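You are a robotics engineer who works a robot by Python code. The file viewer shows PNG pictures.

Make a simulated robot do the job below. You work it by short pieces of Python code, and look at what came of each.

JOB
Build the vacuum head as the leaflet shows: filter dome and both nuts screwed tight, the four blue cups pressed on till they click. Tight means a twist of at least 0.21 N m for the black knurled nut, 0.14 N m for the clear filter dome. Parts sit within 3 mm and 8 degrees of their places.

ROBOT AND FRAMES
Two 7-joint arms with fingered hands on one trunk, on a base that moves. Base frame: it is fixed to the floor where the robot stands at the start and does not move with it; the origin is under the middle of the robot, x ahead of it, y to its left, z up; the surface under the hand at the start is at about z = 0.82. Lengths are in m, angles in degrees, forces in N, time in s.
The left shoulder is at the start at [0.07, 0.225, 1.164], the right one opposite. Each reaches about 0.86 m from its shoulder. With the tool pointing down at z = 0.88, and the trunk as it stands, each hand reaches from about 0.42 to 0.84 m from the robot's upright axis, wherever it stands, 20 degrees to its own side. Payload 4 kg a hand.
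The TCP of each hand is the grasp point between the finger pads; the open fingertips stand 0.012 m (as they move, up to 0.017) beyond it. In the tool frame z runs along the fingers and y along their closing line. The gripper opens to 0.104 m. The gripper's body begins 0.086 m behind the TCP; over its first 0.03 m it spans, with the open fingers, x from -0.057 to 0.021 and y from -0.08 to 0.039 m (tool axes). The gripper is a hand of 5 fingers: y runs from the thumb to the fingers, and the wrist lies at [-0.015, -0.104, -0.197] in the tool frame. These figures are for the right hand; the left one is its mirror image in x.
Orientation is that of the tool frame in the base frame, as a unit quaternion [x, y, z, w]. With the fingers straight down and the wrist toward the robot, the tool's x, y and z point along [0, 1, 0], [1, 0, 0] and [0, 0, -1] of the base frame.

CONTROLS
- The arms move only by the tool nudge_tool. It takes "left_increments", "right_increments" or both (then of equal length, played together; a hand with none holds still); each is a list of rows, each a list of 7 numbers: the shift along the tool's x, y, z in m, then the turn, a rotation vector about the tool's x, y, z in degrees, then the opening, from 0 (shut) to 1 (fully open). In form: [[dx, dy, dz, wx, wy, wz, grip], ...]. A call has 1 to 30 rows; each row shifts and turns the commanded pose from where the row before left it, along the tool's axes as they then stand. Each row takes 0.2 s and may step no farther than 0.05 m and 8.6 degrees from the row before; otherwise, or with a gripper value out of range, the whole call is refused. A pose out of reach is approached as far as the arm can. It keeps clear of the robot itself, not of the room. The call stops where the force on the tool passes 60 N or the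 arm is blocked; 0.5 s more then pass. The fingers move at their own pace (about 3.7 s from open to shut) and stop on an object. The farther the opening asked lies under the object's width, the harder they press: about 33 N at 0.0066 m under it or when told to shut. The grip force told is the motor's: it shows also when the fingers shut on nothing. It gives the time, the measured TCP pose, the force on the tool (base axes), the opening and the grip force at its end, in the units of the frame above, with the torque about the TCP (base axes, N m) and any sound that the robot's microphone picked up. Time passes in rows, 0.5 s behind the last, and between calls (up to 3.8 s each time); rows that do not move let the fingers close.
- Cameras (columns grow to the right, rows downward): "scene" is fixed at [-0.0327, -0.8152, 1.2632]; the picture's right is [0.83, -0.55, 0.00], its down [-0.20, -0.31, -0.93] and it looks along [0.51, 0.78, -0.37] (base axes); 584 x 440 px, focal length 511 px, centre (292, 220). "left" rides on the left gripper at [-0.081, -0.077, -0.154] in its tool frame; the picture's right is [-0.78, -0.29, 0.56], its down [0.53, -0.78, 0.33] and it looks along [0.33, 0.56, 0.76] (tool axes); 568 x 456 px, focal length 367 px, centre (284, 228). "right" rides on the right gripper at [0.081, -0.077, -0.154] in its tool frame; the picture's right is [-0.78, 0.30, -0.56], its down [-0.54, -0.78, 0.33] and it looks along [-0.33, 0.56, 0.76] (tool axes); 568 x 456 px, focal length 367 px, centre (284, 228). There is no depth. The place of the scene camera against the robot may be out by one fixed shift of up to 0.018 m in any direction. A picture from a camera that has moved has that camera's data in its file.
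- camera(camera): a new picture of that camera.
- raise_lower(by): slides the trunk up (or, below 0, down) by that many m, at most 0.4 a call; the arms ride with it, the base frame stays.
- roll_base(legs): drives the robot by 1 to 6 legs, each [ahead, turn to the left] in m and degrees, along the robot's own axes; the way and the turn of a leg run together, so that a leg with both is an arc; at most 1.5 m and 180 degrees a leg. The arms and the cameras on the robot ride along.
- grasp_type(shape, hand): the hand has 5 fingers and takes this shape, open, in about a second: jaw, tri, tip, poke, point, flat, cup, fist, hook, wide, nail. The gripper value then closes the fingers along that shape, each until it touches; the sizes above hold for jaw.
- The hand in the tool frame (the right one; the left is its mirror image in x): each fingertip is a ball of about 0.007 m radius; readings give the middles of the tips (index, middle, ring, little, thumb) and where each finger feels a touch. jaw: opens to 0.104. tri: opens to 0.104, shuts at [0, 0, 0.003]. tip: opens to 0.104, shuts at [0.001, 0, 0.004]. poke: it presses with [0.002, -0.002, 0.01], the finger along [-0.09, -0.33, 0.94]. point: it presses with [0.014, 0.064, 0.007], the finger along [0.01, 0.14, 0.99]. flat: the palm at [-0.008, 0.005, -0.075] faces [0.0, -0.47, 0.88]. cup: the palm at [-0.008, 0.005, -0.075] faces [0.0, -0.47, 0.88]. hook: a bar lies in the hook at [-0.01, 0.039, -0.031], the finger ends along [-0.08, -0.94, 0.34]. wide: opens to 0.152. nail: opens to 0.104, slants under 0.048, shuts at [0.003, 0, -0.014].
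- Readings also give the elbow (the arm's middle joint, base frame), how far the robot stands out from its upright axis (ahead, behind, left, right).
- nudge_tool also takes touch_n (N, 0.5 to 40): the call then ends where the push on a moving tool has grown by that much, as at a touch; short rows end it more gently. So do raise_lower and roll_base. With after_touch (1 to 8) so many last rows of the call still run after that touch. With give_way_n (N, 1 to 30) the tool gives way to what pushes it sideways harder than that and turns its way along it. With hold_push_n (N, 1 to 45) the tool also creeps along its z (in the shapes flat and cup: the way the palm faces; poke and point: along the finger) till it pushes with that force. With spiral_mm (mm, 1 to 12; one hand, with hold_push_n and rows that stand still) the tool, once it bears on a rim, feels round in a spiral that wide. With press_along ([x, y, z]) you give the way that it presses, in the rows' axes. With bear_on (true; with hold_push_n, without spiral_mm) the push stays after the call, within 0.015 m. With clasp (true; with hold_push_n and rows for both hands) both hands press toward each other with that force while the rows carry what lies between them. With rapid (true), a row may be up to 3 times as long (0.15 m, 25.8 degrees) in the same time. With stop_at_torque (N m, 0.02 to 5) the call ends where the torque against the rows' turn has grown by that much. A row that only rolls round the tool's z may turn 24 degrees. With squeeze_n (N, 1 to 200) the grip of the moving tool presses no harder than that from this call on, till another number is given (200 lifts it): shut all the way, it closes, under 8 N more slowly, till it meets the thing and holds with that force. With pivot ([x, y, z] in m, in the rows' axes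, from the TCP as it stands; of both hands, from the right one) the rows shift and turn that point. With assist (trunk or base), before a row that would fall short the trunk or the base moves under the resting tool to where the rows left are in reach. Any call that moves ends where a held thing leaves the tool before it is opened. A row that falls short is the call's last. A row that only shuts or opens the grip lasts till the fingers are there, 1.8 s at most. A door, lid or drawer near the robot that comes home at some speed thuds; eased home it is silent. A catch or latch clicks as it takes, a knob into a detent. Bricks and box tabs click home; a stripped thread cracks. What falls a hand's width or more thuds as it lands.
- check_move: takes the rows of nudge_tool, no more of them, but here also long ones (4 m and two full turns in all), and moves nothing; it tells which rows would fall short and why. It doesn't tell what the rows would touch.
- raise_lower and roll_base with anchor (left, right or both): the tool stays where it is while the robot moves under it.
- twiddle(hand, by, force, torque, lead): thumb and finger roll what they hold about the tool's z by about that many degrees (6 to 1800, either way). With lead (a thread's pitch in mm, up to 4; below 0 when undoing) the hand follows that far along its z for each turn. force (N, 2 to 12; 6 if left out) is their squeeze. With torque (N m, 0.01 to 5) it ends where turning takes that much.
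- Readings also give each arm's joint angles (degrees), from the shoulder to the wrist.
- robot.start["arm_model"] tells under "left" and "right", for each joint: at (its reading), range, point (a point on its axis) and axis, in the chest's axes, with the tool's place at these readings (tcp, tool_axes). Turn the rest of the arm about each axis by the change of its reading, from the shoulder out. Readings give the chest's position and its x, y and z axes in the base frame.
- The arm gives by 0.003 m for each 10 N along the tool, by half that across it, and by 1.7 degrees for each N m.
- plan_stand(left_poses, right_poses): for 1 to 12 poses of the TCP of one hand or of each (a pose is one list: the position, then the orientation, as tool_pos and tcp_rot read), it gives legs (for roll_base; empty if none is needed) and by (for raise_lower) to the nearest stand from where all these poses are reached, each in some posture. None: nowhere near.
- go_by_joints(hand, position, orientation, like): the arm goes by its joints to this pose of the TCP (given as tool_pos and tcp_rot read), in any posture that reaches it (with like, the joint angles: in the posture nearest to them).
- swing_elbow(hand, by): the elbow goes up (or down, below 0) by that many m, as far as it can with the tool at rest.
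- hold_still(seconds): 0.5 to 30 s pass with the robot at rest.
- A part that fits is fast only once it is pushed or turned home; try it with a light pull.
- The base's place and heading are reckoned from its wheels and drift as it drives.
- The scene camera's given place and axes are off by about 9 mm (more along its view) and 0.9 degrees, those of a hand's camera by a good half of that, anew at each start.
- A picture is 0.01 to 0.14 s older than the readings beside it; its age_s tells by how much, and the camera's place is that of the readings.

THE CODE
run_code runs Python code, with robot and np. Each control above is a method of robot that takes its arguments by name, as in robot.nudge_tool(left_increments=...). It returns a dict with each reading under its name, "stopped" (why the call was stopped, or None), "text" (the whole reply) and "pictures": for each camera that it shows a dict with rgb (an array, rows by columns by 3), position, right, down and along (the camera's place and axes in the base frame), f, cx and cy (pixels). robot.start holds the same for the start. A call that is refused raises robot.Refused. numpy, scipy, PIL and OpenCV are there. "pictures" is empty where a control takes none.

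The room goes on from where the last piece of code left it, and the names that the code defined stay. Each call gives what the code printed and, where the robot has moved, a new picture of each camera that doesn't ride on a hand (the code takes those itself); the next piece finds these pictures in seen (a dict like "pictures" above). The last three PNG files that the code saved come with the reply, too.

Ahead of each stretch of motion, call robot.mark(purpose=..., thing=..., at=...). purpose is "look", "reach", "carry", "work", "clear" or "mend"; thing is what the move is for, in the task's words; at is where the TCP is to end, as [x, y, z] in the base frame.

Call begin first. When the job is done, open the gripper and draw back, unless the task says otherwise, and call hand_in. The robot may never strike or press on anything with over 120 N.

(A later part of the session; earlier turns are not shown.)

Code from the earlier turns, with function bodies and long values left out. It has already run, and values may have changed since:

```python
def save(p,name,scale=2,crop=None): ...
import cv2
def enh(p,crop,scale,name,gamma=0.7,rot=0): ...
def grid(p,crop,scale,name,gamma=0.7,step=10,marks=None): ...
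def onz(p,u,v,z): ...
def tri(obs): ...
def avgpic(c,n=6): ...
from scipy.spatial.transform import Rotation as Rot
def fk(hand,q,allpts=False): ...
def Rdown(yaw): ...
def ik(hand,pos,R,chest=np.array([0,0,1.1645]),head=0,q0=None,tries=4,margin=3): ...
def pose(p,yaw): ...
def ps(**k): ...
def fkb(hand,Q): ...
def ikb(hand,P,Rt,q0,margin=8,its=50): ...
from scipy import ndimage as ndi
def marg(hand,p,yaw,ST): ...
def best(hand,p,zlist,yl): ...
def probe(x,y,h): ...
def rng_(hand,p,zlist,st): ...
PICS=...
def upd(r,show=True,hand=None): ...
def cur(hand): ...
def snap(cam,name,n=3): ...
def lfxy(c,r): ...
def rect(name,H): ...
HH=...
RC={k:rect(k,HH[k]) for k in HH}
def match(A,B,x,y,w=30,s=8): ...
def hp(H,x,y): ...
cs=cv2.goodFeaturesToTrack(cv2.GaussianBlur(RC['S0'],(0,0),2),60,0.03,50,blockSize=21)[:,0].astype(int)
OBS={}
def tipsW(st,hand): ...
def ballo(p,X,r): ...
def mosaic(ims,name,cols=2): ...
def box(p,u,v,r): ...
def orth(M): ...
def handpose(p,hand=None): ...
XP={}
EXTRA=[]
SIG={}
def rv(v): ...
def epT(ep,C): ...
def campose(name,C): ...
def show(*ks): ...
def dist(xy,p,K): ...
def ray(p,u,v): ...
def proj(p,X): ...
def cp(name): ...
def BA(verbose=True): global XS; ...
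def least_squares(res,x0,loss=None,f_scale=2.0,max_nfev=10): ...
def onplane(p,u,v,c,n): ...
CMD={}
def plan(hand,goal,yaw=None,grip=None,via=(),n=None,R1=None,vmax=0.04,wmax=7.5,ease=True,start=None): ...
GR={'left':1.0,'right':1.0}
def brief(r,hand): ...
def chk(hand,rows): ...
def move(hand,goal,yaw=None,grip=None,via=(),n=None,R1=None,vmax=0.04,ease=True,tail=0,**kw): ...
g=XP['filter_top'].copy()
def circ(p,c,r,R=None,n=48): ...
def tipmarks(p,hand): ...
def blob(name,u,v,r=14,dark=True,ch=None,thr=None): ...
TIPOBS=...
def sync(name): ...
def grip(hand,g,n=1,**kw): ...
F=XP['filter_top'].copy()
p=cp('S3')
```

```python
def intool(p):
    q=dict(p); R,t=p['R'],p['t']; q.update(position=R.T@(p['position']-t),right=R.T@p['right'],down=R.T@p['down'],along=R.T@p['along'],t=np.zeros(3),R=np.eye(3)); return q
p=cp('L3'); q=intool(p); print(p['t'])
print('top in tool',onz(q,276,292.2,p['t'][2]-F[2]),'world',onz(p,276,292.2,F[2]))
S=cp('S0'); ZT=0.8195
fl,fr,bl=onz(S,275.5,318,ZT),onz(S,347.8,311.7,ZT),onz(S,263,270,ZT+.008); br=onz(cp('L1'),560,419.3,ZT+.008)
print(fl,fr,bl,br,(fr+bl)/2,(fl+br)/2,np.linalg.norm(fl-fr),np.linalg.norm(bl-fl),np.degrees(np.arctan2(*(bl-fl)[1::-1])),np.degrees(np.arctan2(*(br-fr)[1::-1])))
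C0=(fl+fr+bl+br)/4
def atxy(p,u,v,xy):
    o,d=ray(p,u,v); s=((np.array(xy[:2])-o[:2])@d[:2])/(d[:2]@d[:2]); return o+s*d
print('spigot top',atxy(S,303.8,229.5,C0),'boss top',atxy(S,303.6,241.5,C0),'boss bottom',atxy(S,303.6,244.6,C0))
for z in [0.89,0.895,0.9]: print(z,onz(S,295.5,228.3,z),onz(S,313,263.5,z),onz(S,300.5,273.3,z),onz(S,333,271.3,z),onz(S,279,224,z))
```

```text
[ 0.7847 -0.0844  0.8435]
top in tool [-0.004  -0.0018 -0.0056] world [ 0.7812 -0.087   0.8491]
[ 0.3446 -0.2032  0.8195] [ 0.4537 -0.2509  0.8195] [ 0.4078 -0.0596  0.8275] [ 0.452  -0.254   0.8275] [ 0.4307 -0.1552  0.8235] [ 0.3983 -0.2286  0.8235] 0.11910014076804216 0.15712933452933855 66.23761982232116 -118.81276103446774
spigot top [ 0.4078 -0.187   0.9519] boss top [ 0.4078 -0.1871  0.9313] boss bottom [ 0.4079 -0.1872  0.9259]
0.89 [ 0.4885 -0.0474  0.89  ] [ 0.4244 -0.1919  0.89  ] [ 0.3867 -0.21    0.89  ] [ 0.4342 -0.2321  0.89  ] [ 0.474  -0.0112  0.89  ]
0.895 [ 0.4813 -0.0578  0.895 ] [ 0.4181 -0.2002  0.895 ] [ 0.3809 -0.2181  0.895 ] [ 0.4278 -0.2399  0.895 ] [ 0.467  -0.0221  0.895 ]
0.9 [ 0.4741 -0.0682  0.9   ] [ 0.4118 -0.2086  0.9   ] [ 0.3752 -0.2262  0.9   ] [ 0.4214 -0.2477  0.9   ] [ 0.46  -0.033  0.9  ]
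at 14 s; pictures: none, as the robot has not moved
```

```python
OBS['plate_fr']={'S0':(347.8,306.8),'L1':(560,419.3)}; SIG[('plate_fr','S0')]=0.6; SIG[('plate_fr','L1')]=1.5
BA(0); show('plate_fr'); S=cp('S0')
fl,fr,bl=onz(S,275.5,318,ZT),onz(S,347.8,311.7,ZT),onz(S,263,270,ZT+.008)
C0=(fr+bl)/2; print(C0)
print('spigot top',atxy(S,303.8,229.5,C0),'boss top',atxy(S,303.6,241.5,C0),'boss bottom',atxy(S,303.6,244.6,C0))
tt=np.array([np.cos(np.radians(66.2)),np.sin(np.radians(66.2)),0]); nn_=np.array([tt[1],-tt[0],0])
print('studs',atxy(S,295.5,215,C0+.075*tt),atxy(S,295.5,228.3,C0+.075*tt),atxy(S,313.5,248,C0-.075*tt),atxy(S,313,263.5,C0-.075*tt))
sync('L3')
for yaw in [-30,-45,-60,-75]:
    g=np.array([0.431,-0.154,1.0])
    rows,_=plan('left',g,yaw,0,via=[[0.784,-0.084,0.92],[0.62,-0.11,1.02]])
    print(yaw,len(rows),chk('left',rows+[[0,0,0.06,0,0,0,0]]).split('\n')[0])
```

```text
plate_fr [ 0.4516 -0.2533  0.8304] [1.1 1.3 1.5]
[ 0.4307 -0.1552  0.8235]
spigot top [ 0.4307 -0.1552  0.9363] boss top [ 0.4308 -0.1552  0.9145] boss bottom [ 0.4309 -0.1553  0.9088]
studs [ 0.4609 -0.0865  0.9348] [ 0.4612 -0.0868  0.909 ] [ 0.4004 -0.2238  0.9354] [ 0.4004 -0.2238  0.9091]
cmd - est (mm) [-2.2 -1.4  0. ] rot [0.22 0.12 0.1 ]
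-30 14 every row is in reach
-45 14 every row is in reach
-60 14 every row is in reach
-75 14 every row is in reach
at 14 s; pictures: scene
```

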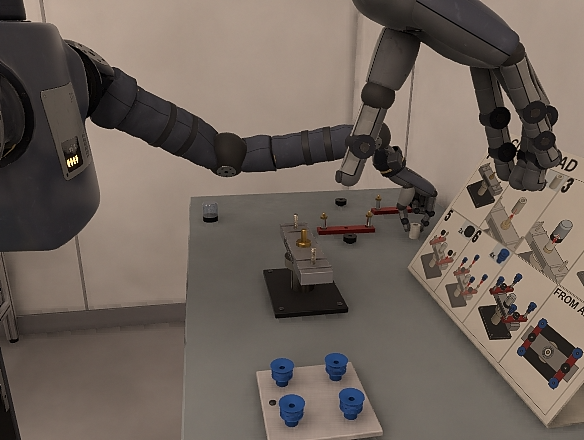

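```python
off=np.array([-0.0035,-0.002,0]); g=np.array([0.4305,-0.156,0.989])-Rdown(-50)@off
robot.mark(purpose='carry',thing='white filter',at=[float(g[0]),float(g[1]),0.939])
move('left',g,-50,0,via=[[0.784,-0.084,0.92],[0.62,-0.11,1.01]])
snap('left','L4');snap('scene','S4')
p=cp('L4'); save(p,'a.png'); sp=np.array([0.4305,-0.156,0.9363])
grid(p,(240,250,380,370),7,'b.png',gamma=0.8,marks=[proj(p,sp),circ(p,sp-[0,0,.0218],.013)]+tipmarks(p,'left'))
p=cp('S4'); grid(p,(270,180,340,260),10,'c.png',marks=[proj(p,sp)]+tipmarks(p,'left'))
```

```text
t=16.8 left pos [ 0.4341 -0.1578  0.9896] yaw -49.9 zax [-0.     0.006 -1.   ] F [0.9, -0.5, 0.5] T [0.01, 0.0, 0.02] w 0.0151 gf 10.5
   tips [-0.0011, 0.0109, 0.004] [0.0, -0.0167, 0.0025] q [57.5, 29.8, -49.6, 128.6, 45.7, -103.5, 49.9] chest z 1.1641
    left_touch: [[-0.0016, 0.0074, 0.0044], -, -, -, [-0.0019, -0.0118, 0.003]]
    left joints allow a turn about the tool's z of: [220.0, -110.0]
   off goal (mm) [-0.4 -2.5  0.6]
at 17 s; pictures: scene, a.png, b.png, c.png
```

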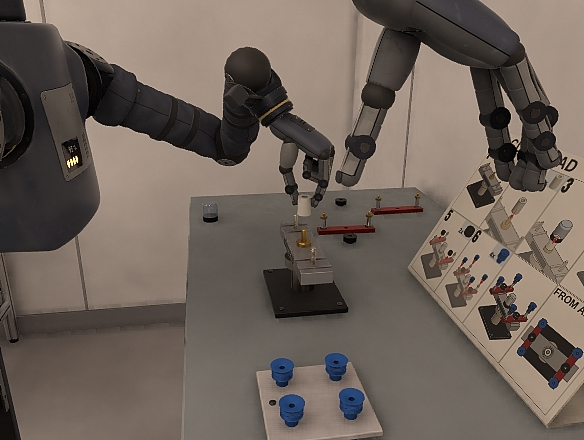

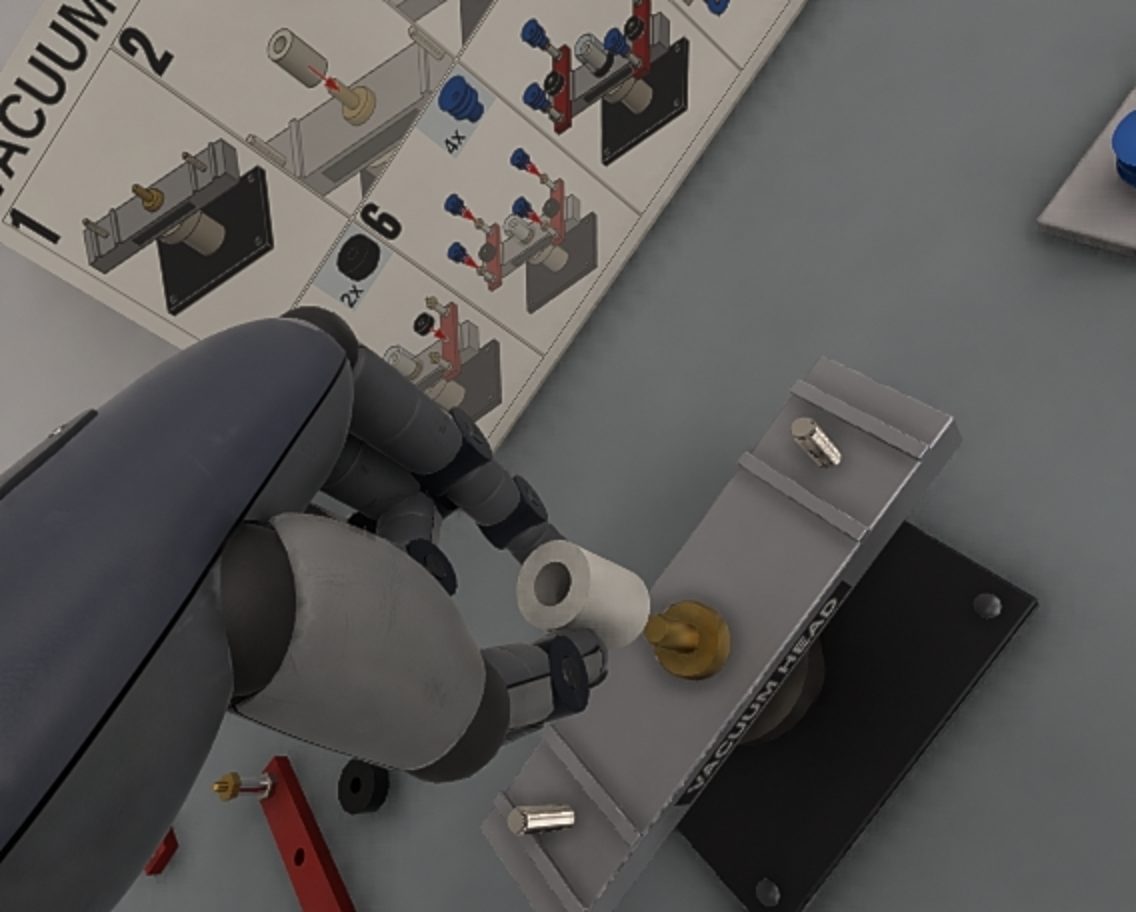

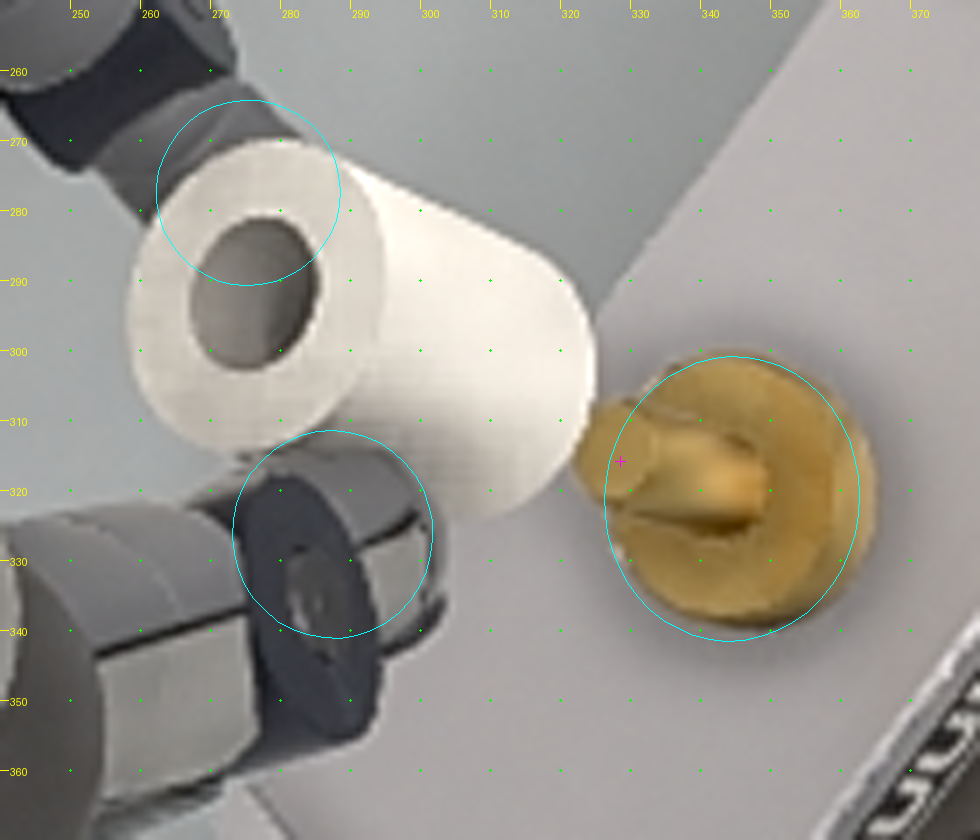

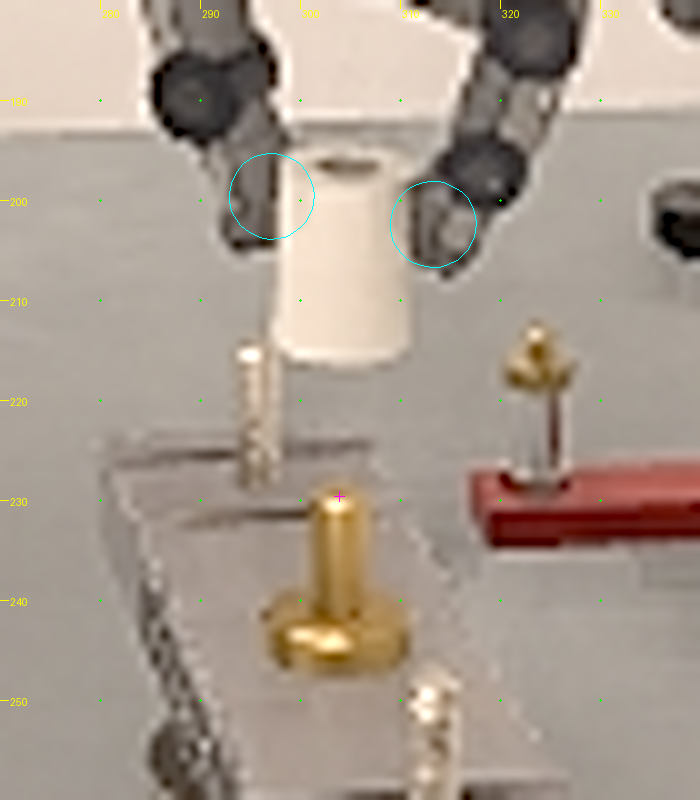

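```python
def addleaf(name):
    LP=np.array([XP[k] for k in XP if k.startswith('lf')]); c=LP.mean(0); nn=np.linalg.svd(LP-c)[2][2]
    S=cp('S0'); p=cp(name); src=np.array([[100,150],[700,150],[700,600],[100,600]],float)
    W=np.array([onplane(S,*hp(HH['S0'],*s),c,nn) for s in src])
    H=cv2.findHomography(src,proj(p,W))[0]; B=rect(name,H); n=0
    for i,(x,y) in enumerate(cs):
        if f'lf{i}' not in OBS: continue
        m=match(RC['S0'],B,x,y)
        if m: OBS[f'lf{i}'][name]=hp(H,*m); SIG[(f'lf{i}',name)]=0.2; n+=1
    print(name,'leaflet matches',n)
addleaf('L4')
p=PICS['L4']
mosaic([grid(p,box(p,u,v,20),9,None,gamma=0.7) for u,v in [(408,221),(270,410),(503,302),(383,445),(180,393),(115,393),(150,428),(525,112)]],'a.png',4)
grid(PICS['S0'],(285,208,325,270),16,'b.png',gamma=1.3,step=5)
grid(PICS['L4'],(360,165,490,285),8,'c.png',gamma=1)
```

```text
L4 leaflet matches 26
at 17 s; pictures: a.png, b.png, c.png
```

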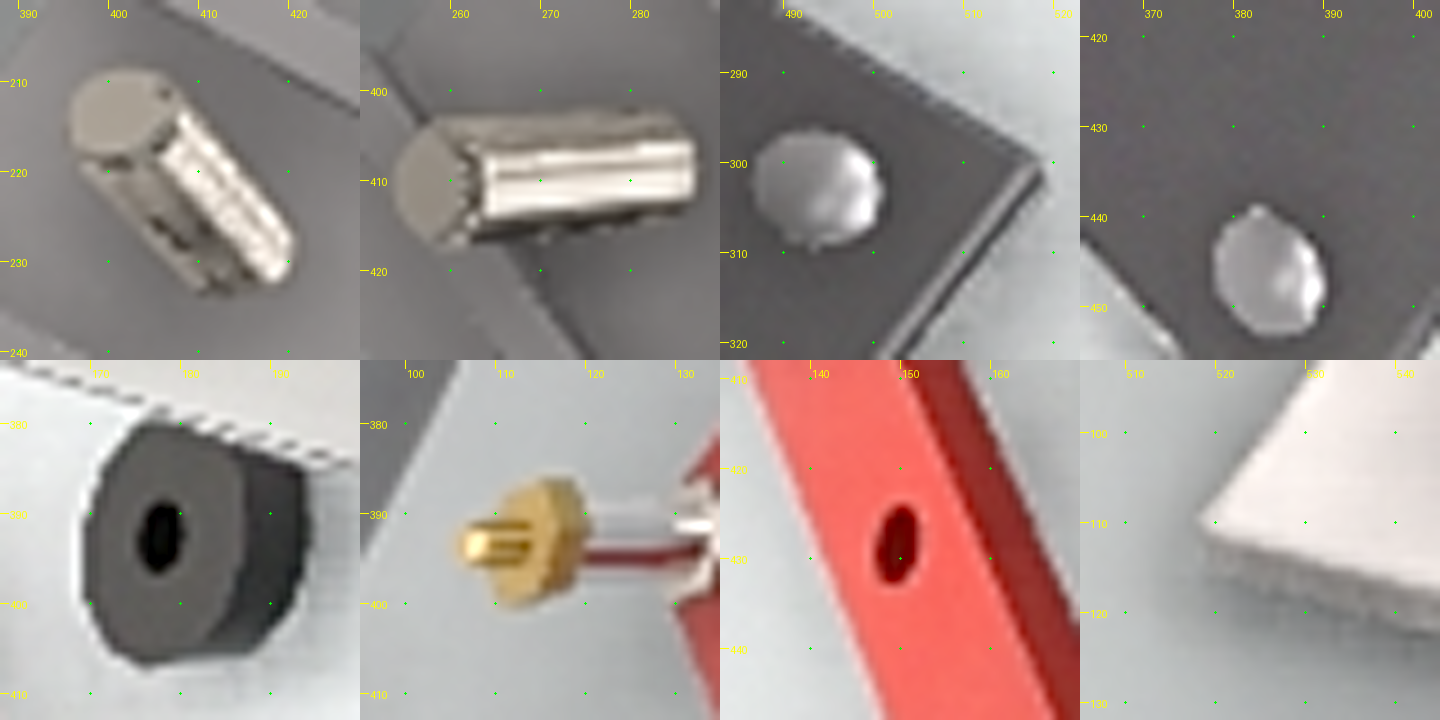

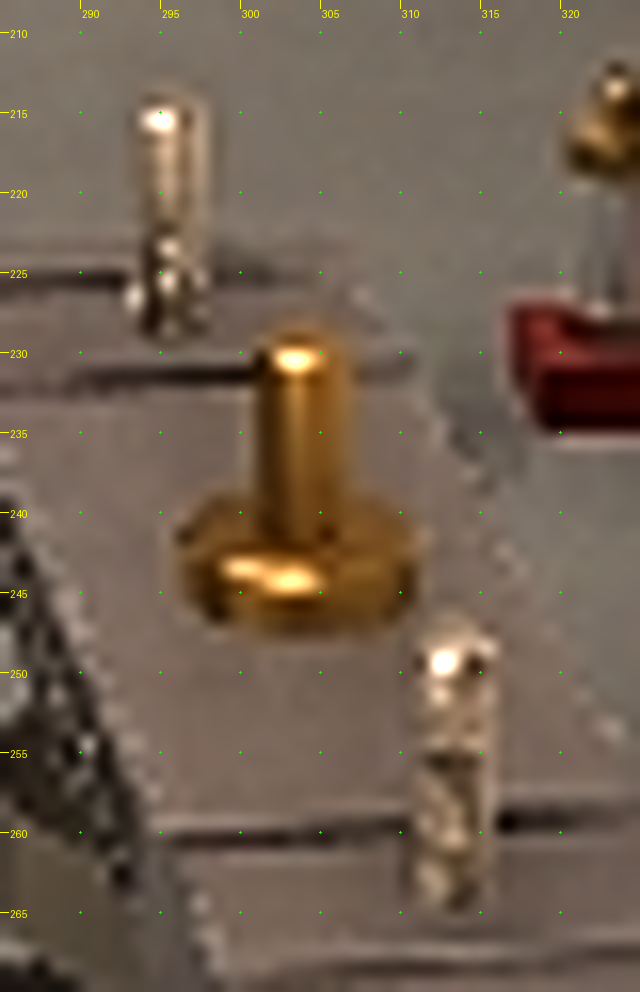

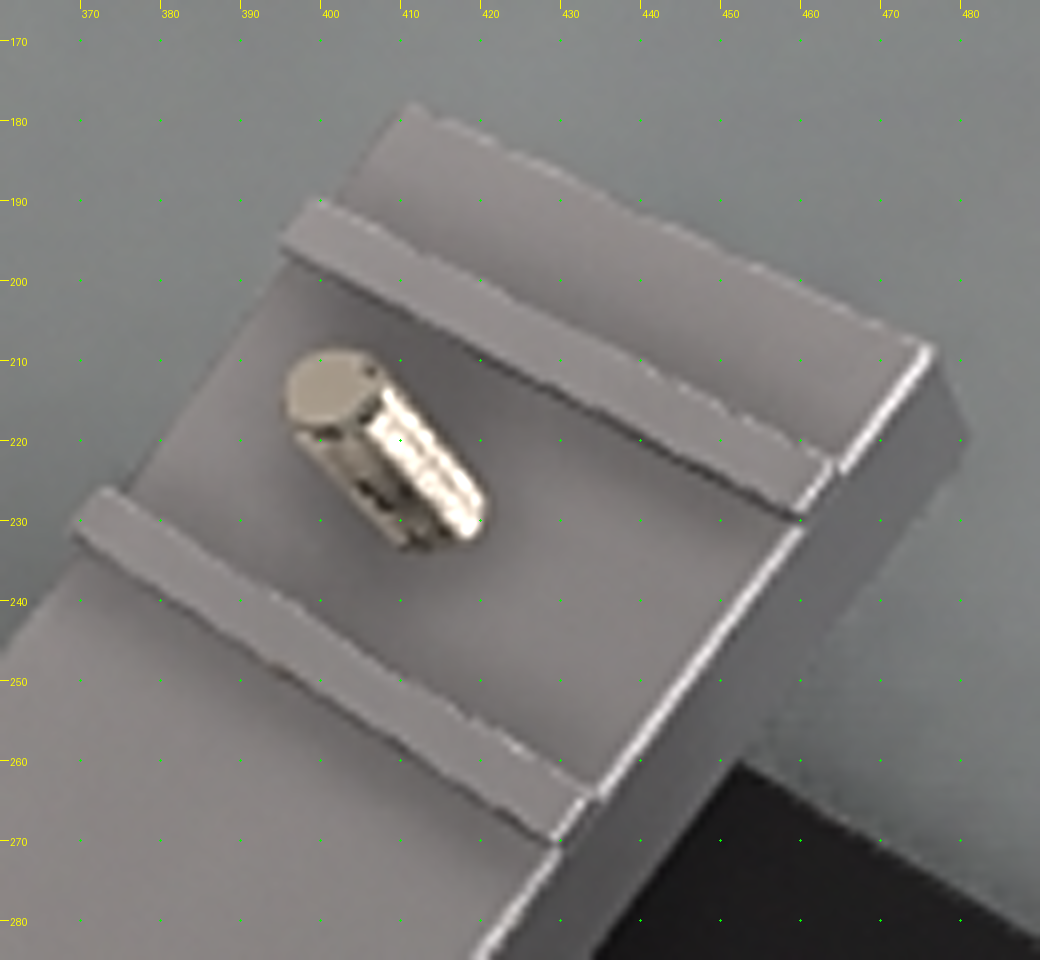

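```python
OBS.update({'spigot':{'S0':(303.8,229.5),'L4':(327.8,314.4)},'boss':{'S0':(303.5,241.5),'L4':(342.3,319.2)},
'studL':{'S0':(295.7,214.7),'L4':(258.0,410.0)},'studR':{'S0':(313.5,248.0),'L4':(401.4,213.3)},
'scr_fl':{'S0':(281.3,308.3),'L4':(493.6,302.8)},'scr_bl':{'S0':(270.2,270.9),'L4':(383.8,446.2)},'scr_fr':{'S0':(339.7,303.4),'L1':(557.7,437.4)},
'tray_b':{'S0':(351.3,362),'L4':(518.2,109.8)},'beam_c':{'S0':(300.5,273.4),'L4':(476.3,208.3)},'beam_d':{'S0':(333,271.2),'L4':(411.5,177.6)},
'fh_top':{'S4':(304.8,196.6),'L4':(276.2,291.9)}})
OBS['nutA_top']['L4']=(177.8,392.7); OBS['barA_hole']['L4']=(149.7,428.5); OBS['barA_hex2']['L4']=(114.9,393.2)
for k in ['beam_c','beam_d','tray_b']: SIG[(k,'S0')]=0.5
EXTRA.append(lambda D:np.r_[(D['studL'][2]-D['studR'][2])/2e-4,((D['studL']+D['studR'])/2-D['spigot'])[:2]/1e-4,(D['boss']-D['spigot'])[:2]/1e-4,(D['scr_fl'][2]-D['scr_bl'][2])/3e-4,(D['scr_fl'][2]-D['scr_fr'][2])/3e-4])
BA(1); show()
p=cp('L4'); print(p['t'],'filter top in tool',p['R'].T@(XP['fh_top']-p['t']),np.linalg.norm(XP['studL']-XP['studR']))
Ft=XP['fh_top']; Fb=Ft+0.03*p['R'][:,2]; print('bottom',Fb,'to spigot',XP['spigot']-Fb)
a=grid(p,(245,255,375,350),6,None,gamma=0.8,marks=[circ(p,Ft,.011),circ(p,Ft,.0054),circ(p,Fb,.011),circ(p,XP['boss'],.012),circ(p,XP['boss'],.0047),circ(p,XP['spigot'],.004)])
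p=cp('S4'); b=grid(p,(285,190,325,250),10,None,marks=[circ(p,Ft,.011),circ(p,Fb,.011),circ(p,XP['boss'],.012),circ(p,XP['spigot'],.004)])
mosaic([a,b],'a.png')
```

```text
L1 rms 0.13 [('plate_fr', [0.1, 1.0])]
 tip R1 right 4 [ 4.6 -1.9]
cost 34.338558944700395
scene [  0.8  16.5 -10.6   4.8 -17.5 -10. ] +- [1.  0.8 0.7 1.2 1.4 1. ]
left [-3.8 -1.5  2.5 -2.  -2.9 -8.9] +- [0.5 0.5 0.5 1.7 1.4 1.4]
right [ -0.8   6.2   0.4   4.3 -10.4   0.9] +- [0.7 0.7 0.6 1.9 1.6 1.7]
('K', 'scene') [ 0. -0.  0. -0.] +- [0. 0. 0. 0.]
('K', 'left') [-0.  0. -0.  0.] +- [0. 0. 0. 0.]
('K', 'right') [ 0.  0.  0. -0.] +- [0. 0. 0. 0.]
('ep', 0) [-0.2  0.6 -3.9] +- [0.7 1.  1.5]
filter_top [ 0.782  -0.0862  0.8498] [1.  0.6 1.1]
nutA_top [ 0.6426 -0.0314  0.8353] [0.9 0.7 1. ]
nutB_top [0.7822 0.1708 0.8353] [1.4 1.3 1. ]
barA_hole [0.6749 0.0207 0.8292] [1.  0.9 1. ]
barB_hole [0.8707 0.0552 0.8292] [1.3 1.1 1. ]
barA_hex1 [0.6283 0.0438 0.8566] [0.9 0.9 0.9]
barA_hex2 [ 0.7222 -0.0018  0.8566] [1.  0.8 0.9]
barB_hex1 [0.8231 0.0755 0.8566] [1.2 1.1 0.9]
barB_hex2 [0.9193 0.0357 0.8566] [1.6 1.2 0.9]
corner [1.0731 0.183  0.818 ] [2.9 2.3 2. ]
tray_c [ 0.3114 -0.4823  0.8288] [0.9 0.7 1.1]
plate_fr [ 0.4519 -0.2534  0.8308] [1.  1.2 1.4]
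spigot [ 0.4302 -0.1569  0.9371] [0.6 0.5 0.8]
boss [ 0.4302 -0.1569  0.9159] [0.6 0.5 0.8]
studL [ 0.4609 -0.0883  0.9366] [0.7 0.6 0.7]
studR [ 0.3995 -0.2256  0.9366] [0.6 0.5 0.7]
scr_fl [ 0.3584 -0.1994  0.8314] [0.6 0.6 0.8]
scr_bl [ 0.4139 -0.0758  0.8314] [0.7 0.7 0.8]
scr_fr [ 0.4464 -0.2388  0.8315] [0.6 0.7 0.8]
tray_b [ 0.3646 -0.3646  0.8276] [0.7 0.7 0.9]
beam_c [ 0.3653 -0.2421  0.9099] [0.6 0.6 0.9]
beam_d [ 0.4093 -0.2621  0.9095] [0.7 0.6 0.9]
fh_top [ 0.4285 -0.1594  0.9956] [0.7 0.5 0.8]
[ 0.4338 -0.1579  0.9889] filter top in tool [-0.005  -0.0024 -0.0068] 0.15038614080769974
bottom [ 0.4285 -0.1592  0.9656] to spigot [ 0.0017  0.0023 -0.0285]
at 17 s; pictures: a.png
```

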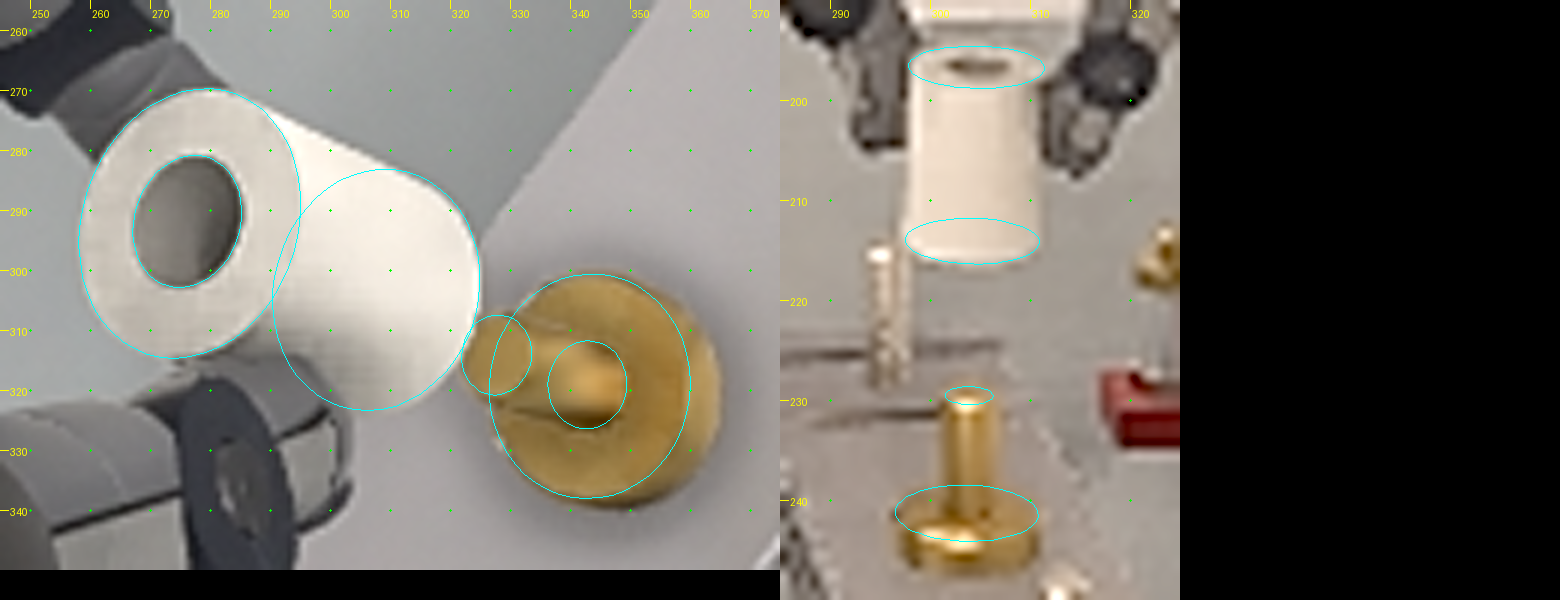

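```python
def planepatch(p,X,w,res):
    k=np.arange(-w,w+1)*res; gx,gy=np.meshgrid(k,k); W=np.stack([X[0]+gx,X[1]+gy,np.full_like(gx,X[2])],-1).reshape(-1,3)
    uv=(proj(p,W).reshape(len(k),len(k),2)-.5).astype(np.float32); H,Wd=p['rgb'].shape[:2]
    if uv.min()<0 or uv[...,0].max()>Wd-1 or uv[...,1].max()>H-1 or (X-p['position'])@p['along']<0.05: return None
    return cv2.remap(np.asarray(p['rgb']).astype(np.float32),uv[...,0],uv[...,1],cv2.INTER_CUBIC)
def track(name,ref,keys,r=0.006,minc=0.85):
    p,q=cp(name),cp(ref); res=0.00025; w=int(r/res); s=14; got=[]
    for k in keys:
        if ref not in OBS[k]: continue
        X=onz(q,*OBS[k][ref],XP[k][2]); a=planepatch(q,X,w,res); b=planepatch(p,X,w+s,res)
        if a is None or b is None: continue
        m=cv2.matchTemplate(b,a,cv2.TM_CCOEFF_NORMED); i,j=np.unravel_index(m.argmax(),m.shape)
        if m.max()<minc or i in (0,2*s) or j in (0,2*s): continue
        dx=0.5*(m[i,j-1]-m[i,j+1])/(m[i,j-1]-2*m[i,j]+m[i,j+1]); dy=0.5*(m[i-1,j]-m[i+1,j])/(m[i-1,j]-2*m[i,j]+m[i+1,j])
        d=np.array([j-s+dx,i-s+dy,0])*res; OBS[k][name]=proj(p,X+d); got.append((k,round(float(m.max()),2),np.round(d[:2]*1000,1).tolist()))
    print('tracked',got)
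FIX=['studL','studR','scr_fl','scr_bl','beam_c','beam_d','tray_b']
sync('L4')
off=np.array([-0.0045,-0.0022,0.0236]); g=XP['spigot']+[0,0,0.003]-Rdown(-50)@off
move('left',g,-50,vmax=0.012)
snap('left','L5');snap('scene','S5'); addleaf('L5'); track('L5','L4',FIX+['nutA_top','barA_hole']); BA(0)
p=cp('L5'); Fb=p['t']+p['R']@off; Ft=Fb-0.03*p['R'][:,2]; print('est',p['t'],'to spigot',XP['spigot']-Fb)
a=grid(p,(245,255,375,350),6,None,gamma=0.8,marks=[circ(p,Ft,.011),circ(p,Ft,.0054),circ(p,Fb,.011),circ(p,XP['boss'],.012)])
p=cp('S5'); b=grid(p,(285,200,325,255),10,None,gamma=1.1,marks=[circ(p,Ft,.011),circ(p,Fb,.011),circ(p,XP['boss'],.012)])
mosaic([a,b],'a.png')
```

```text
cmd - est (mm) [0.6 2.6 0.1] rot [-0.35  0.08 -0.13]
t=18.0 left pos [ 0.4359 -0.1554  0.9634] yaw -49.9 zax [-0.006 -0.002 -1.   ] F [0.1, 0.0, 0.1] T [0.01, 0.0, -0.02] w 0.0151 gf 9.3
   tips [-0.0011, 0.0109, 0.004] [0.0, -0.0167, 0.0025] q [53.6, 31.8, -50.8, 129.0, 42.8, -99.7, 49.2] chest z 1.1641
    left_touch: [[-0.0025, 0.0069, 0.0041], -, -, -, [-0.0009, -0.0122, 0.0035]]
    left joints allow a turn about the tool's z of: [230.0, -110.0]
   off goal (mm) [ 0.8  0.3 -0.3]
L5 leaflet matches 23
tracked [('studR', 0.91, [0.3, 0.4]), ('scr_fl', 0.98, [0.3, 0.3]), ('beam_c', 0.98, [0.3, 0.4]), ('tray_b', 0.99, [0.1, 0.3]), ('nutA_top', 0.98, [0.6, 0.2]), ('barA_hole', 0.98, [0.7, 0.4])]
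est [ 0.4356 -0.1551  0.9635] to spigot [-0.0003 -0.0005 -0.0027]
at 18 s; pictures: scene, a.png
```

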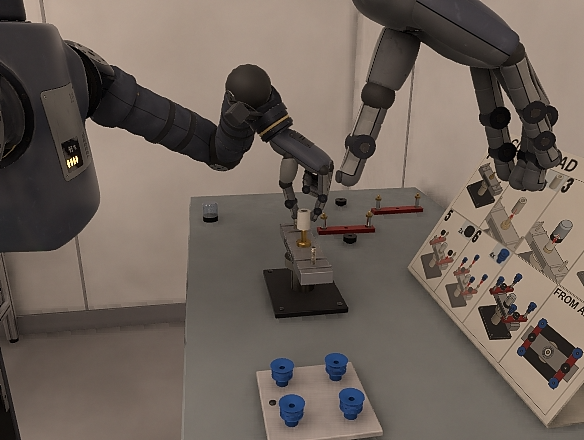

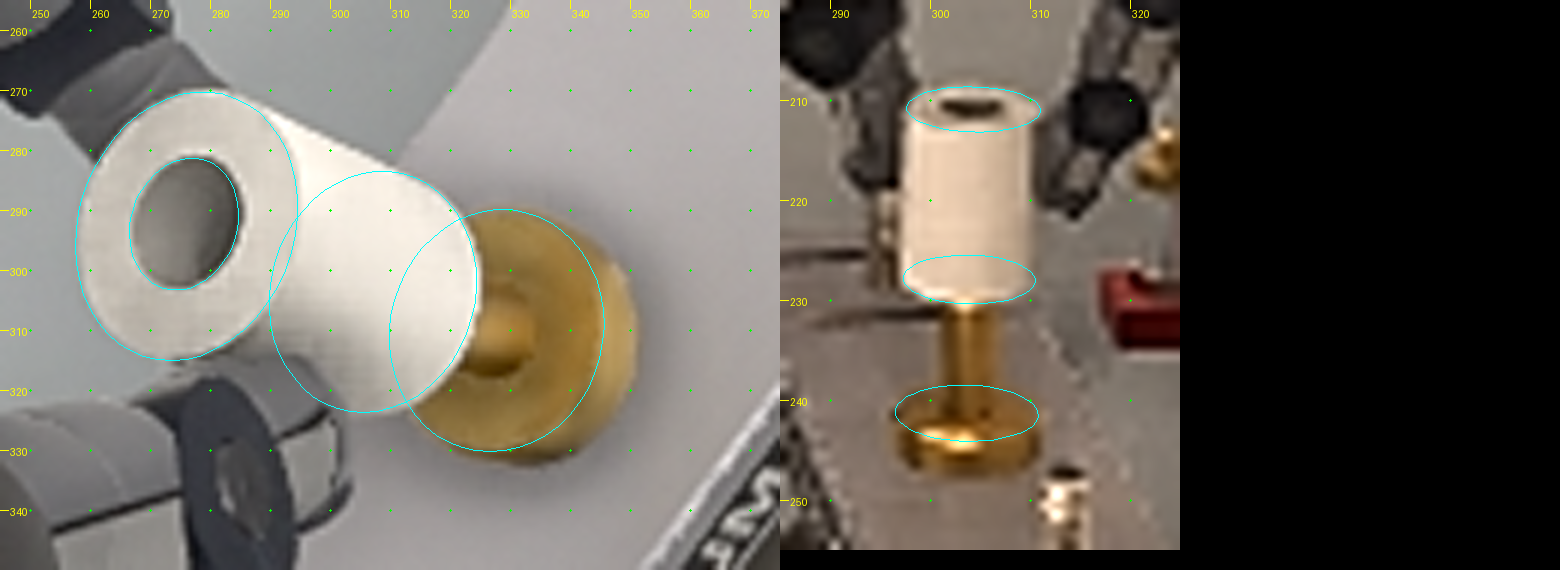

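```python
def rel(hand,steps,g=None,**kw):
    # steps in base axes, orientation kept
    R=CMD[hand][1] if CMD.get(hand) is not None else cur(hand)[1]
    g=GR[hand] if g is None else g
    rows=[[float(x) for x in R.T@np.array(s,float)]+[0,0,0,g] for s in steps]
    r=robot.nudge_tool(**{hand+'_increments':rows},**kw); upd(r,False); GR[hand]=g; CMD[hand]=None; brief(r,hand); return r
sync('L5')
rel('left',[[-0.0002,-0.0003,-0.002]]+[[0,0,-0.002]]*2+[[0,0,-0.004]]*3+[[0,0,-0.0015]]*6,touch_n=3)
snap('left','L6');snap('scene','S6')
p=cp('L6'); Fb=XP['boss']; Ft=Fb+[0,0,.03]
a=grid(p,(245,255,375,350),6,None,gamma=0.8,marks=[circ(p,Ft,.011),circ(p,Ft,.0054),circ(p,Fb,.011),circ(p,XP['boss'],.012)])
p=cp('S6'); b=grid(p,(285,200,325,255),10,None,gamma=1.1,marks=[circ(p,Ft,.011),circ(p,Fb,.011)])
mosaic([a,b],'a.png')
```

```text
cmd - est (mm) [-0.5 -0.6  0.3] rot [ 0.06 -0.3  -0.12]
t=21.3 left pos [ 0.4347 -0.1541  0.9404] yaw -49.8 zax [-0.003 -0.003 -1.   ] F [0.5, -0.1, 2.0] T [0.01, 0.01, 0.01] w 0.0145 gf 10.3
   tips [-0.0003, 0.0118, 0.0045] [-0.0012, -0.0169, 0.0032] q [50.5, 32.9, -52.5, 128.9, 39.5, -96.5, 48.8] chest z 1.1641
    left_touch: [[-0.0011, 0.0081, 0.004], -, -, -, [-0.0031, -0.0122, 0.0026]]
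    left joints allow a turn about the tool's z of: [230.0, -140.0]
    stopped in row 12 (left hand): the force on the tool changed by as much as was asked; the commanded pose now lies on the row's line, as far along as the tool got
   STOPPED: stopped in row 12 (left hand): the force on the tool changed by as much as was asked; the commanded pose now lies on the row's line, as far along as the tool got
at 21 s; pictures: scene, a.png
```

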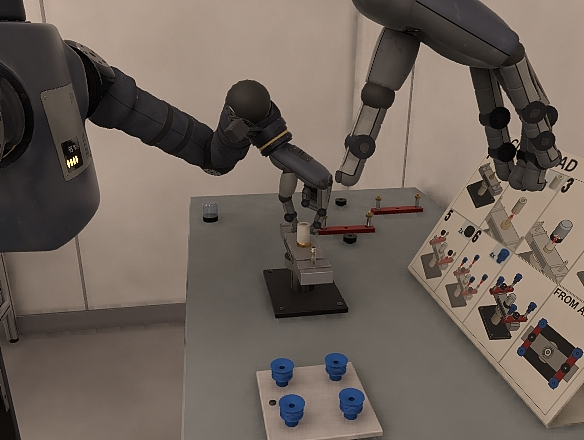

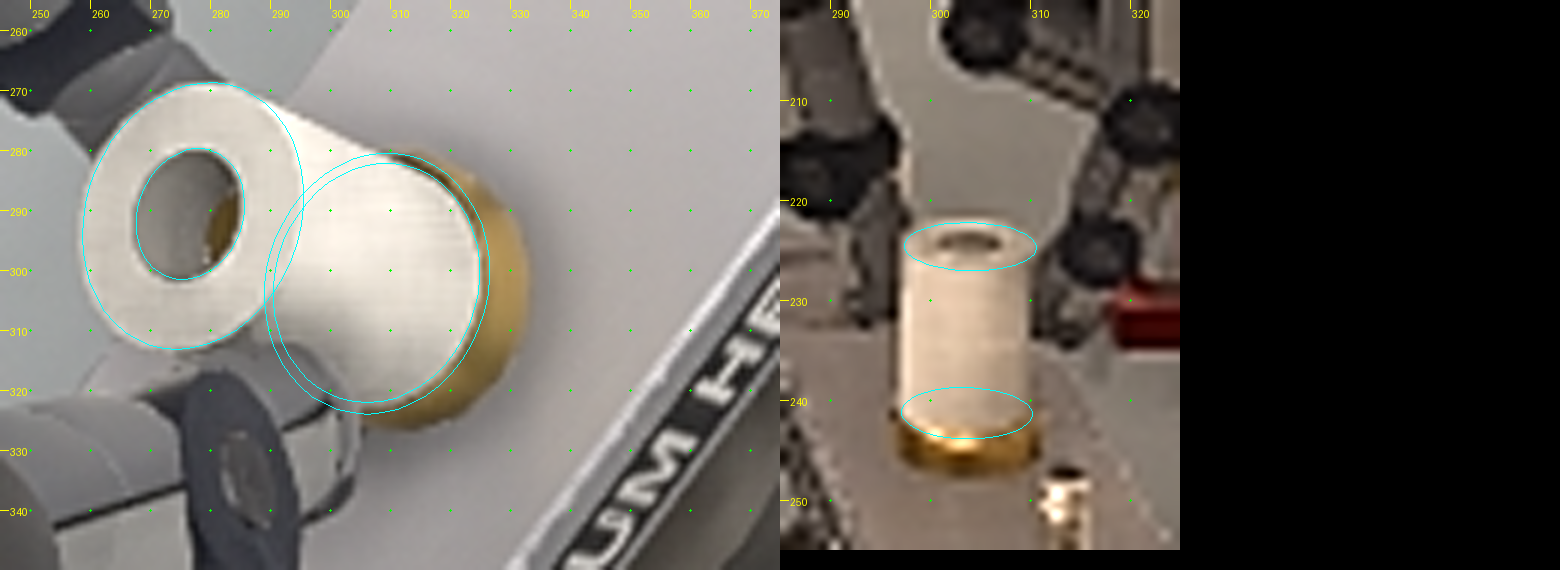

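```python
ZT=0.8207
S=cp('S0'); D0=onz(S,210.4,220,ZT); print(D0,atxy(S,210,203,D0))
robot.mark(purpose='clear',thing='white filter',at=[0.435,-0.155,0.99])
grip('left',0.5)
for yaw in [-50,-65,-80]:
    rows,_=plan('left',[D0[0],D0[1],0.895],yaw,0.55,via=[[0.435,-0.155,1.02],[0.46,0.18,0.99]])
    print(yaw,len(rows),chk('left',rows+[[0,0,0.045,0,0,0,0.55]]).split('\n')[0])
```

```text
[0.4484 0.2496 0.8207] [0.4492 0.2492 0.8633]
t=22.9 left pos [ 0.4363 -0.1556  0.9386] yaw -49.9 zax [-0.004 -0.001 -1.   ] F [-0.3, -0.8, 0.7] T [-0.01, -0.02, -0.02] w 0.0508 gf 0.0
   tips [-0.0005, 0.0319, 0.0039] [0.0003, -0.0337, 0.0029] q [50.5, 32.9, -52.6, 128.9, 39.4, -96.5, 48.8] chest z 1.1641
    left_mean force: [0.19, 0.14, 0.58]
    right_mean force: [-0.11, -0.04, -0.01]
    left joints allow a turn about the tool's z of: [230.0, -140.0]
-50 15 left hand would fall short: row 7, 8, 9 (row 7: joint 4 at its end (1 is at the shoulder); short by 0.019 m and 0.0 degrees; another posture of the arm reaches the last pose; with assist the robot looks for a place from which the rows are in reach)
-65 15 every row is in reach
-80 15 every row is in reach
at 23 s; pictures: scene
```

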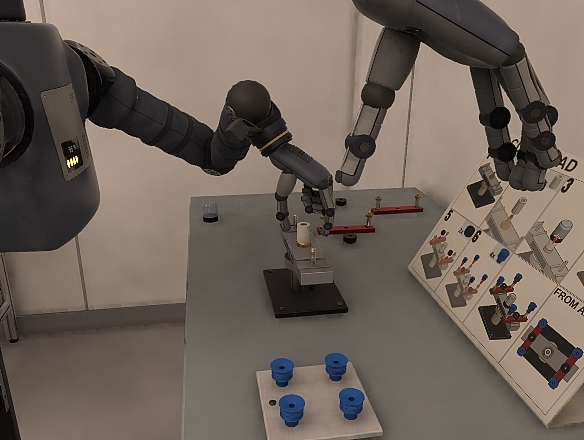

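```python
robot.mark(purpose='reach',thing='clear filter dome',at=[0.448,0.25,0.852])
move('left',[D0[0],D0[1],0.895],-70,0.55,via=[[0.436,-0.155,1.02],[0.49,0.2,0.99]])
snap('left','L7');snap('scene','S7')
p=cp('L7'); save(p,'a.png')
def domem(p,B,R=None,r=.0172):
    z=np.array([0,0,1.]) if R is None else -R[:,2]
    return [circ(p,B,r,R),circ(p,B+z*.009,r,R),circ(p,B+z*.042,r-.003,R)]
a=grid(p,(255,255,375,365),7,None,gamma=0.8,marks=domem(p,D0))
p=cp('S7'); b=grid(p,(190,175,235,230),14,None,gamma=1.0,marks=domem(p,D0)+tipmarks(p,'left'))
mosaic([a,b],'b.png')
```

```text
t=26.7 left pos [0.447  0.2488 0.8969] yaw -70.0 zax [-0.003  0.008 -1.   ] F [-0.1, 0.2, -0.4] T [-0.01, 0.02, 0.01] w 0.0572 gf 0.0
   tips [-0.0001, 0.0349, 0.0035] [-0.0009, -0.037, 0.0028] q [55.4, 122.1, -85.9, 126.2, 128.7, -34.3, -64.6] chest z 1.1644
    left joints allow a turn about the tool's z of: [170.0, -50.0]
   off goal (mm) [-1.4 -0.8  1.9]
at 27 s; pictures: scene, a.png, b.png
```

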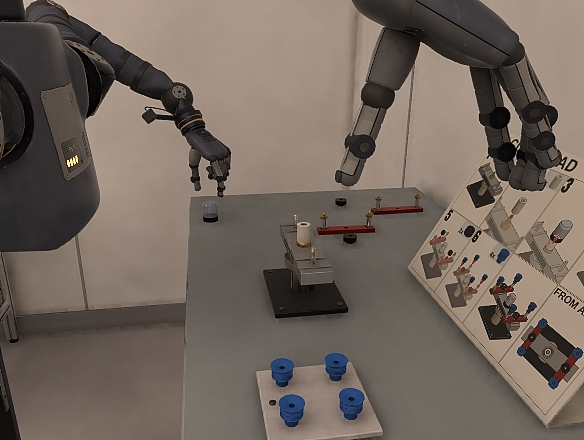

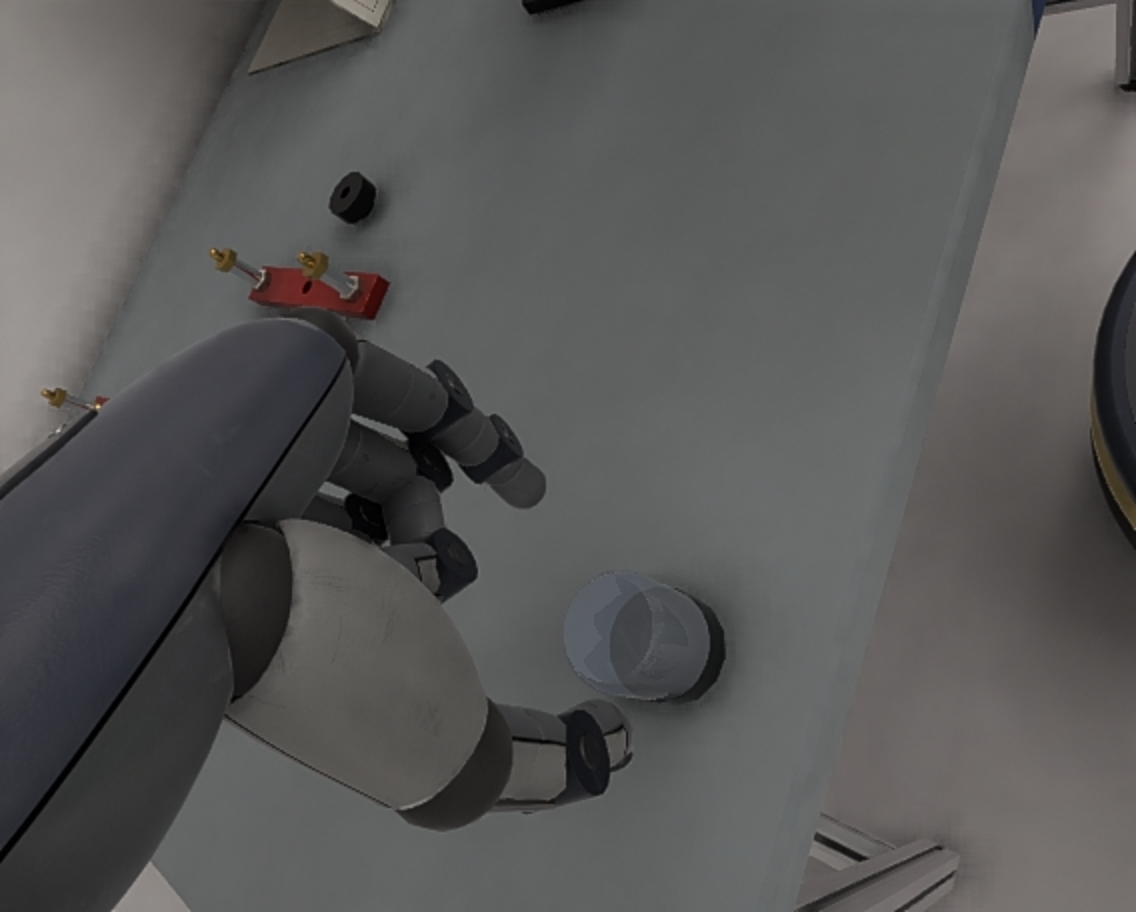

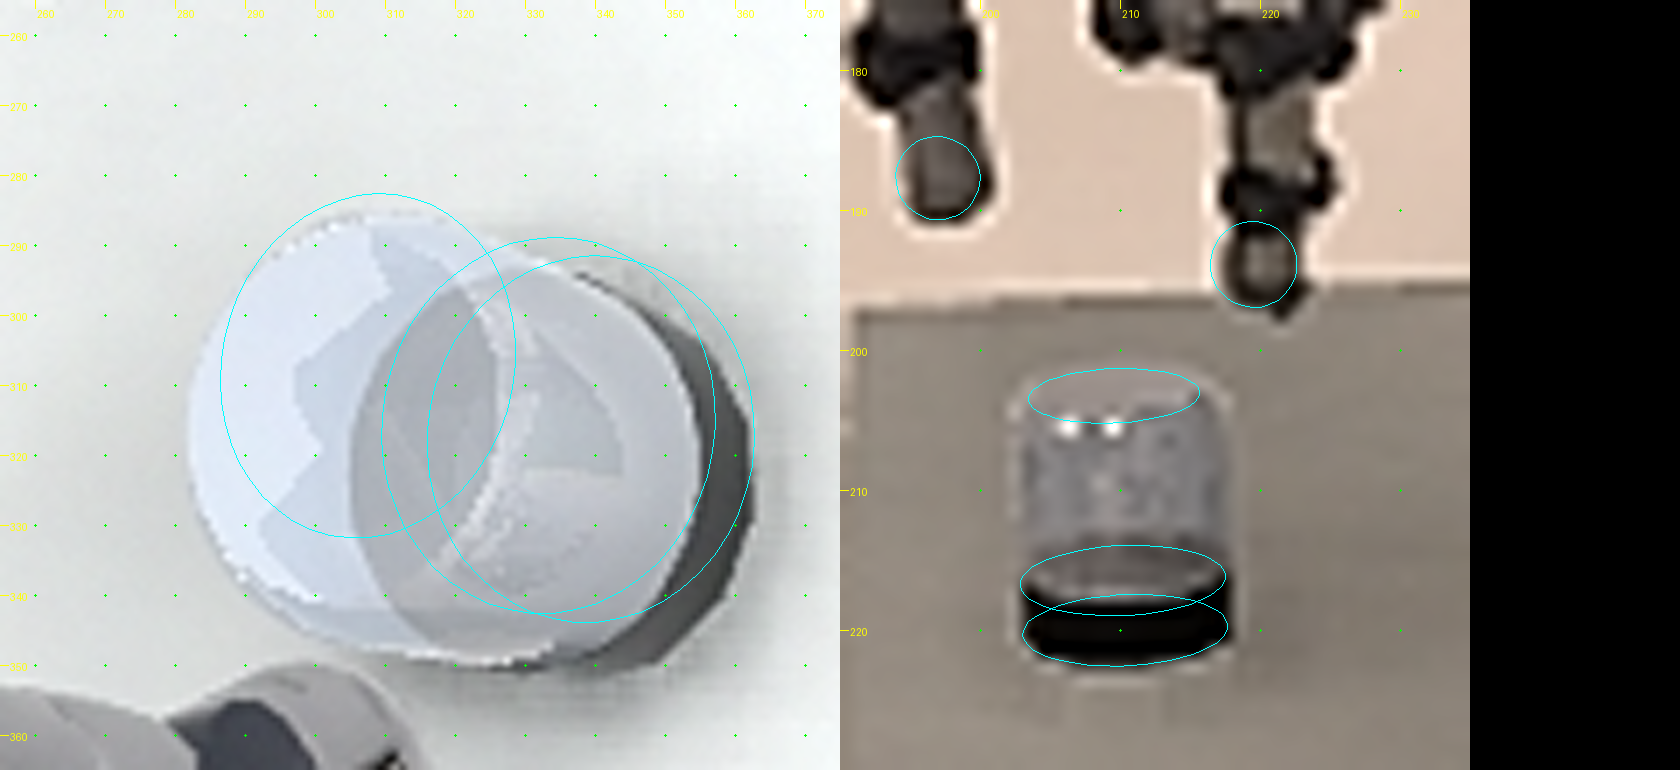

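```python
OBS['dome_ring']={'S0':(210.4,216.2),'L7':(330.3,320.8)}
p=PICS['L7']
mosaic([grid(p,box(p,u,v,15),12,None,gamma=0.7,marks=[proj(cp('L7'),XP[k]) for k in XP if not k.startswith('lf')]) for u,v in [(175,98),(155,137),(112,130),(28,198)]],'a.png',4)
OBS['nutA_top']['L7']=blob('L7',172.5,96.5,4)
OBS['barA_hole']['L7']=blob('L7',153.5,143.7,5,ch=[1,0,0])
TIPOBS+=[('S7','left',4,197.4,187.9,.6),('S7','left',0,220,194,.6)]
BA(0); show('dome_ring','nutA_top','barA_hole')
p=cp('L7'); D0=XP['dome_ring'].copy(); D0[2]=ZT; print(p['t'],p['R'].T@(D0-p['t']))
def domem(p,B,R=None,r=.018):
    z=np.array([0,0,1.]) if R is None else -R[:,2]
    return [circ(p,B,r,R),circ(p,B+z*.010,r,R),circ(p,B+z*.039,r-.0005,R),circ(p,B+z*.043,r-.003,R)]
grid(p,(255,255,375,365),7,'b.png',gamma=0.8,marks=domem(p,D0));
```

```text
blob L7 [172.66  96.26] axes [2.92 6.75] label 1
blob L7 [153.62 143.49] axes [3.27 7.18] label 1
dome_ring [0.4503 0.2531 0.8291] [0.7 0.6 1. ]
nutA_top [ 0.6421 -0.0316  0.8358] [0.6 0.6 0.7]
barA_hole [0.6744 0.0205 0.8296] [0.7 0.6 0.7]
[0.4473 0.2496 0.897 ] [ 0.004  -0.0018  0.0763]
at 27 s; pictures: a.png, b.png
```

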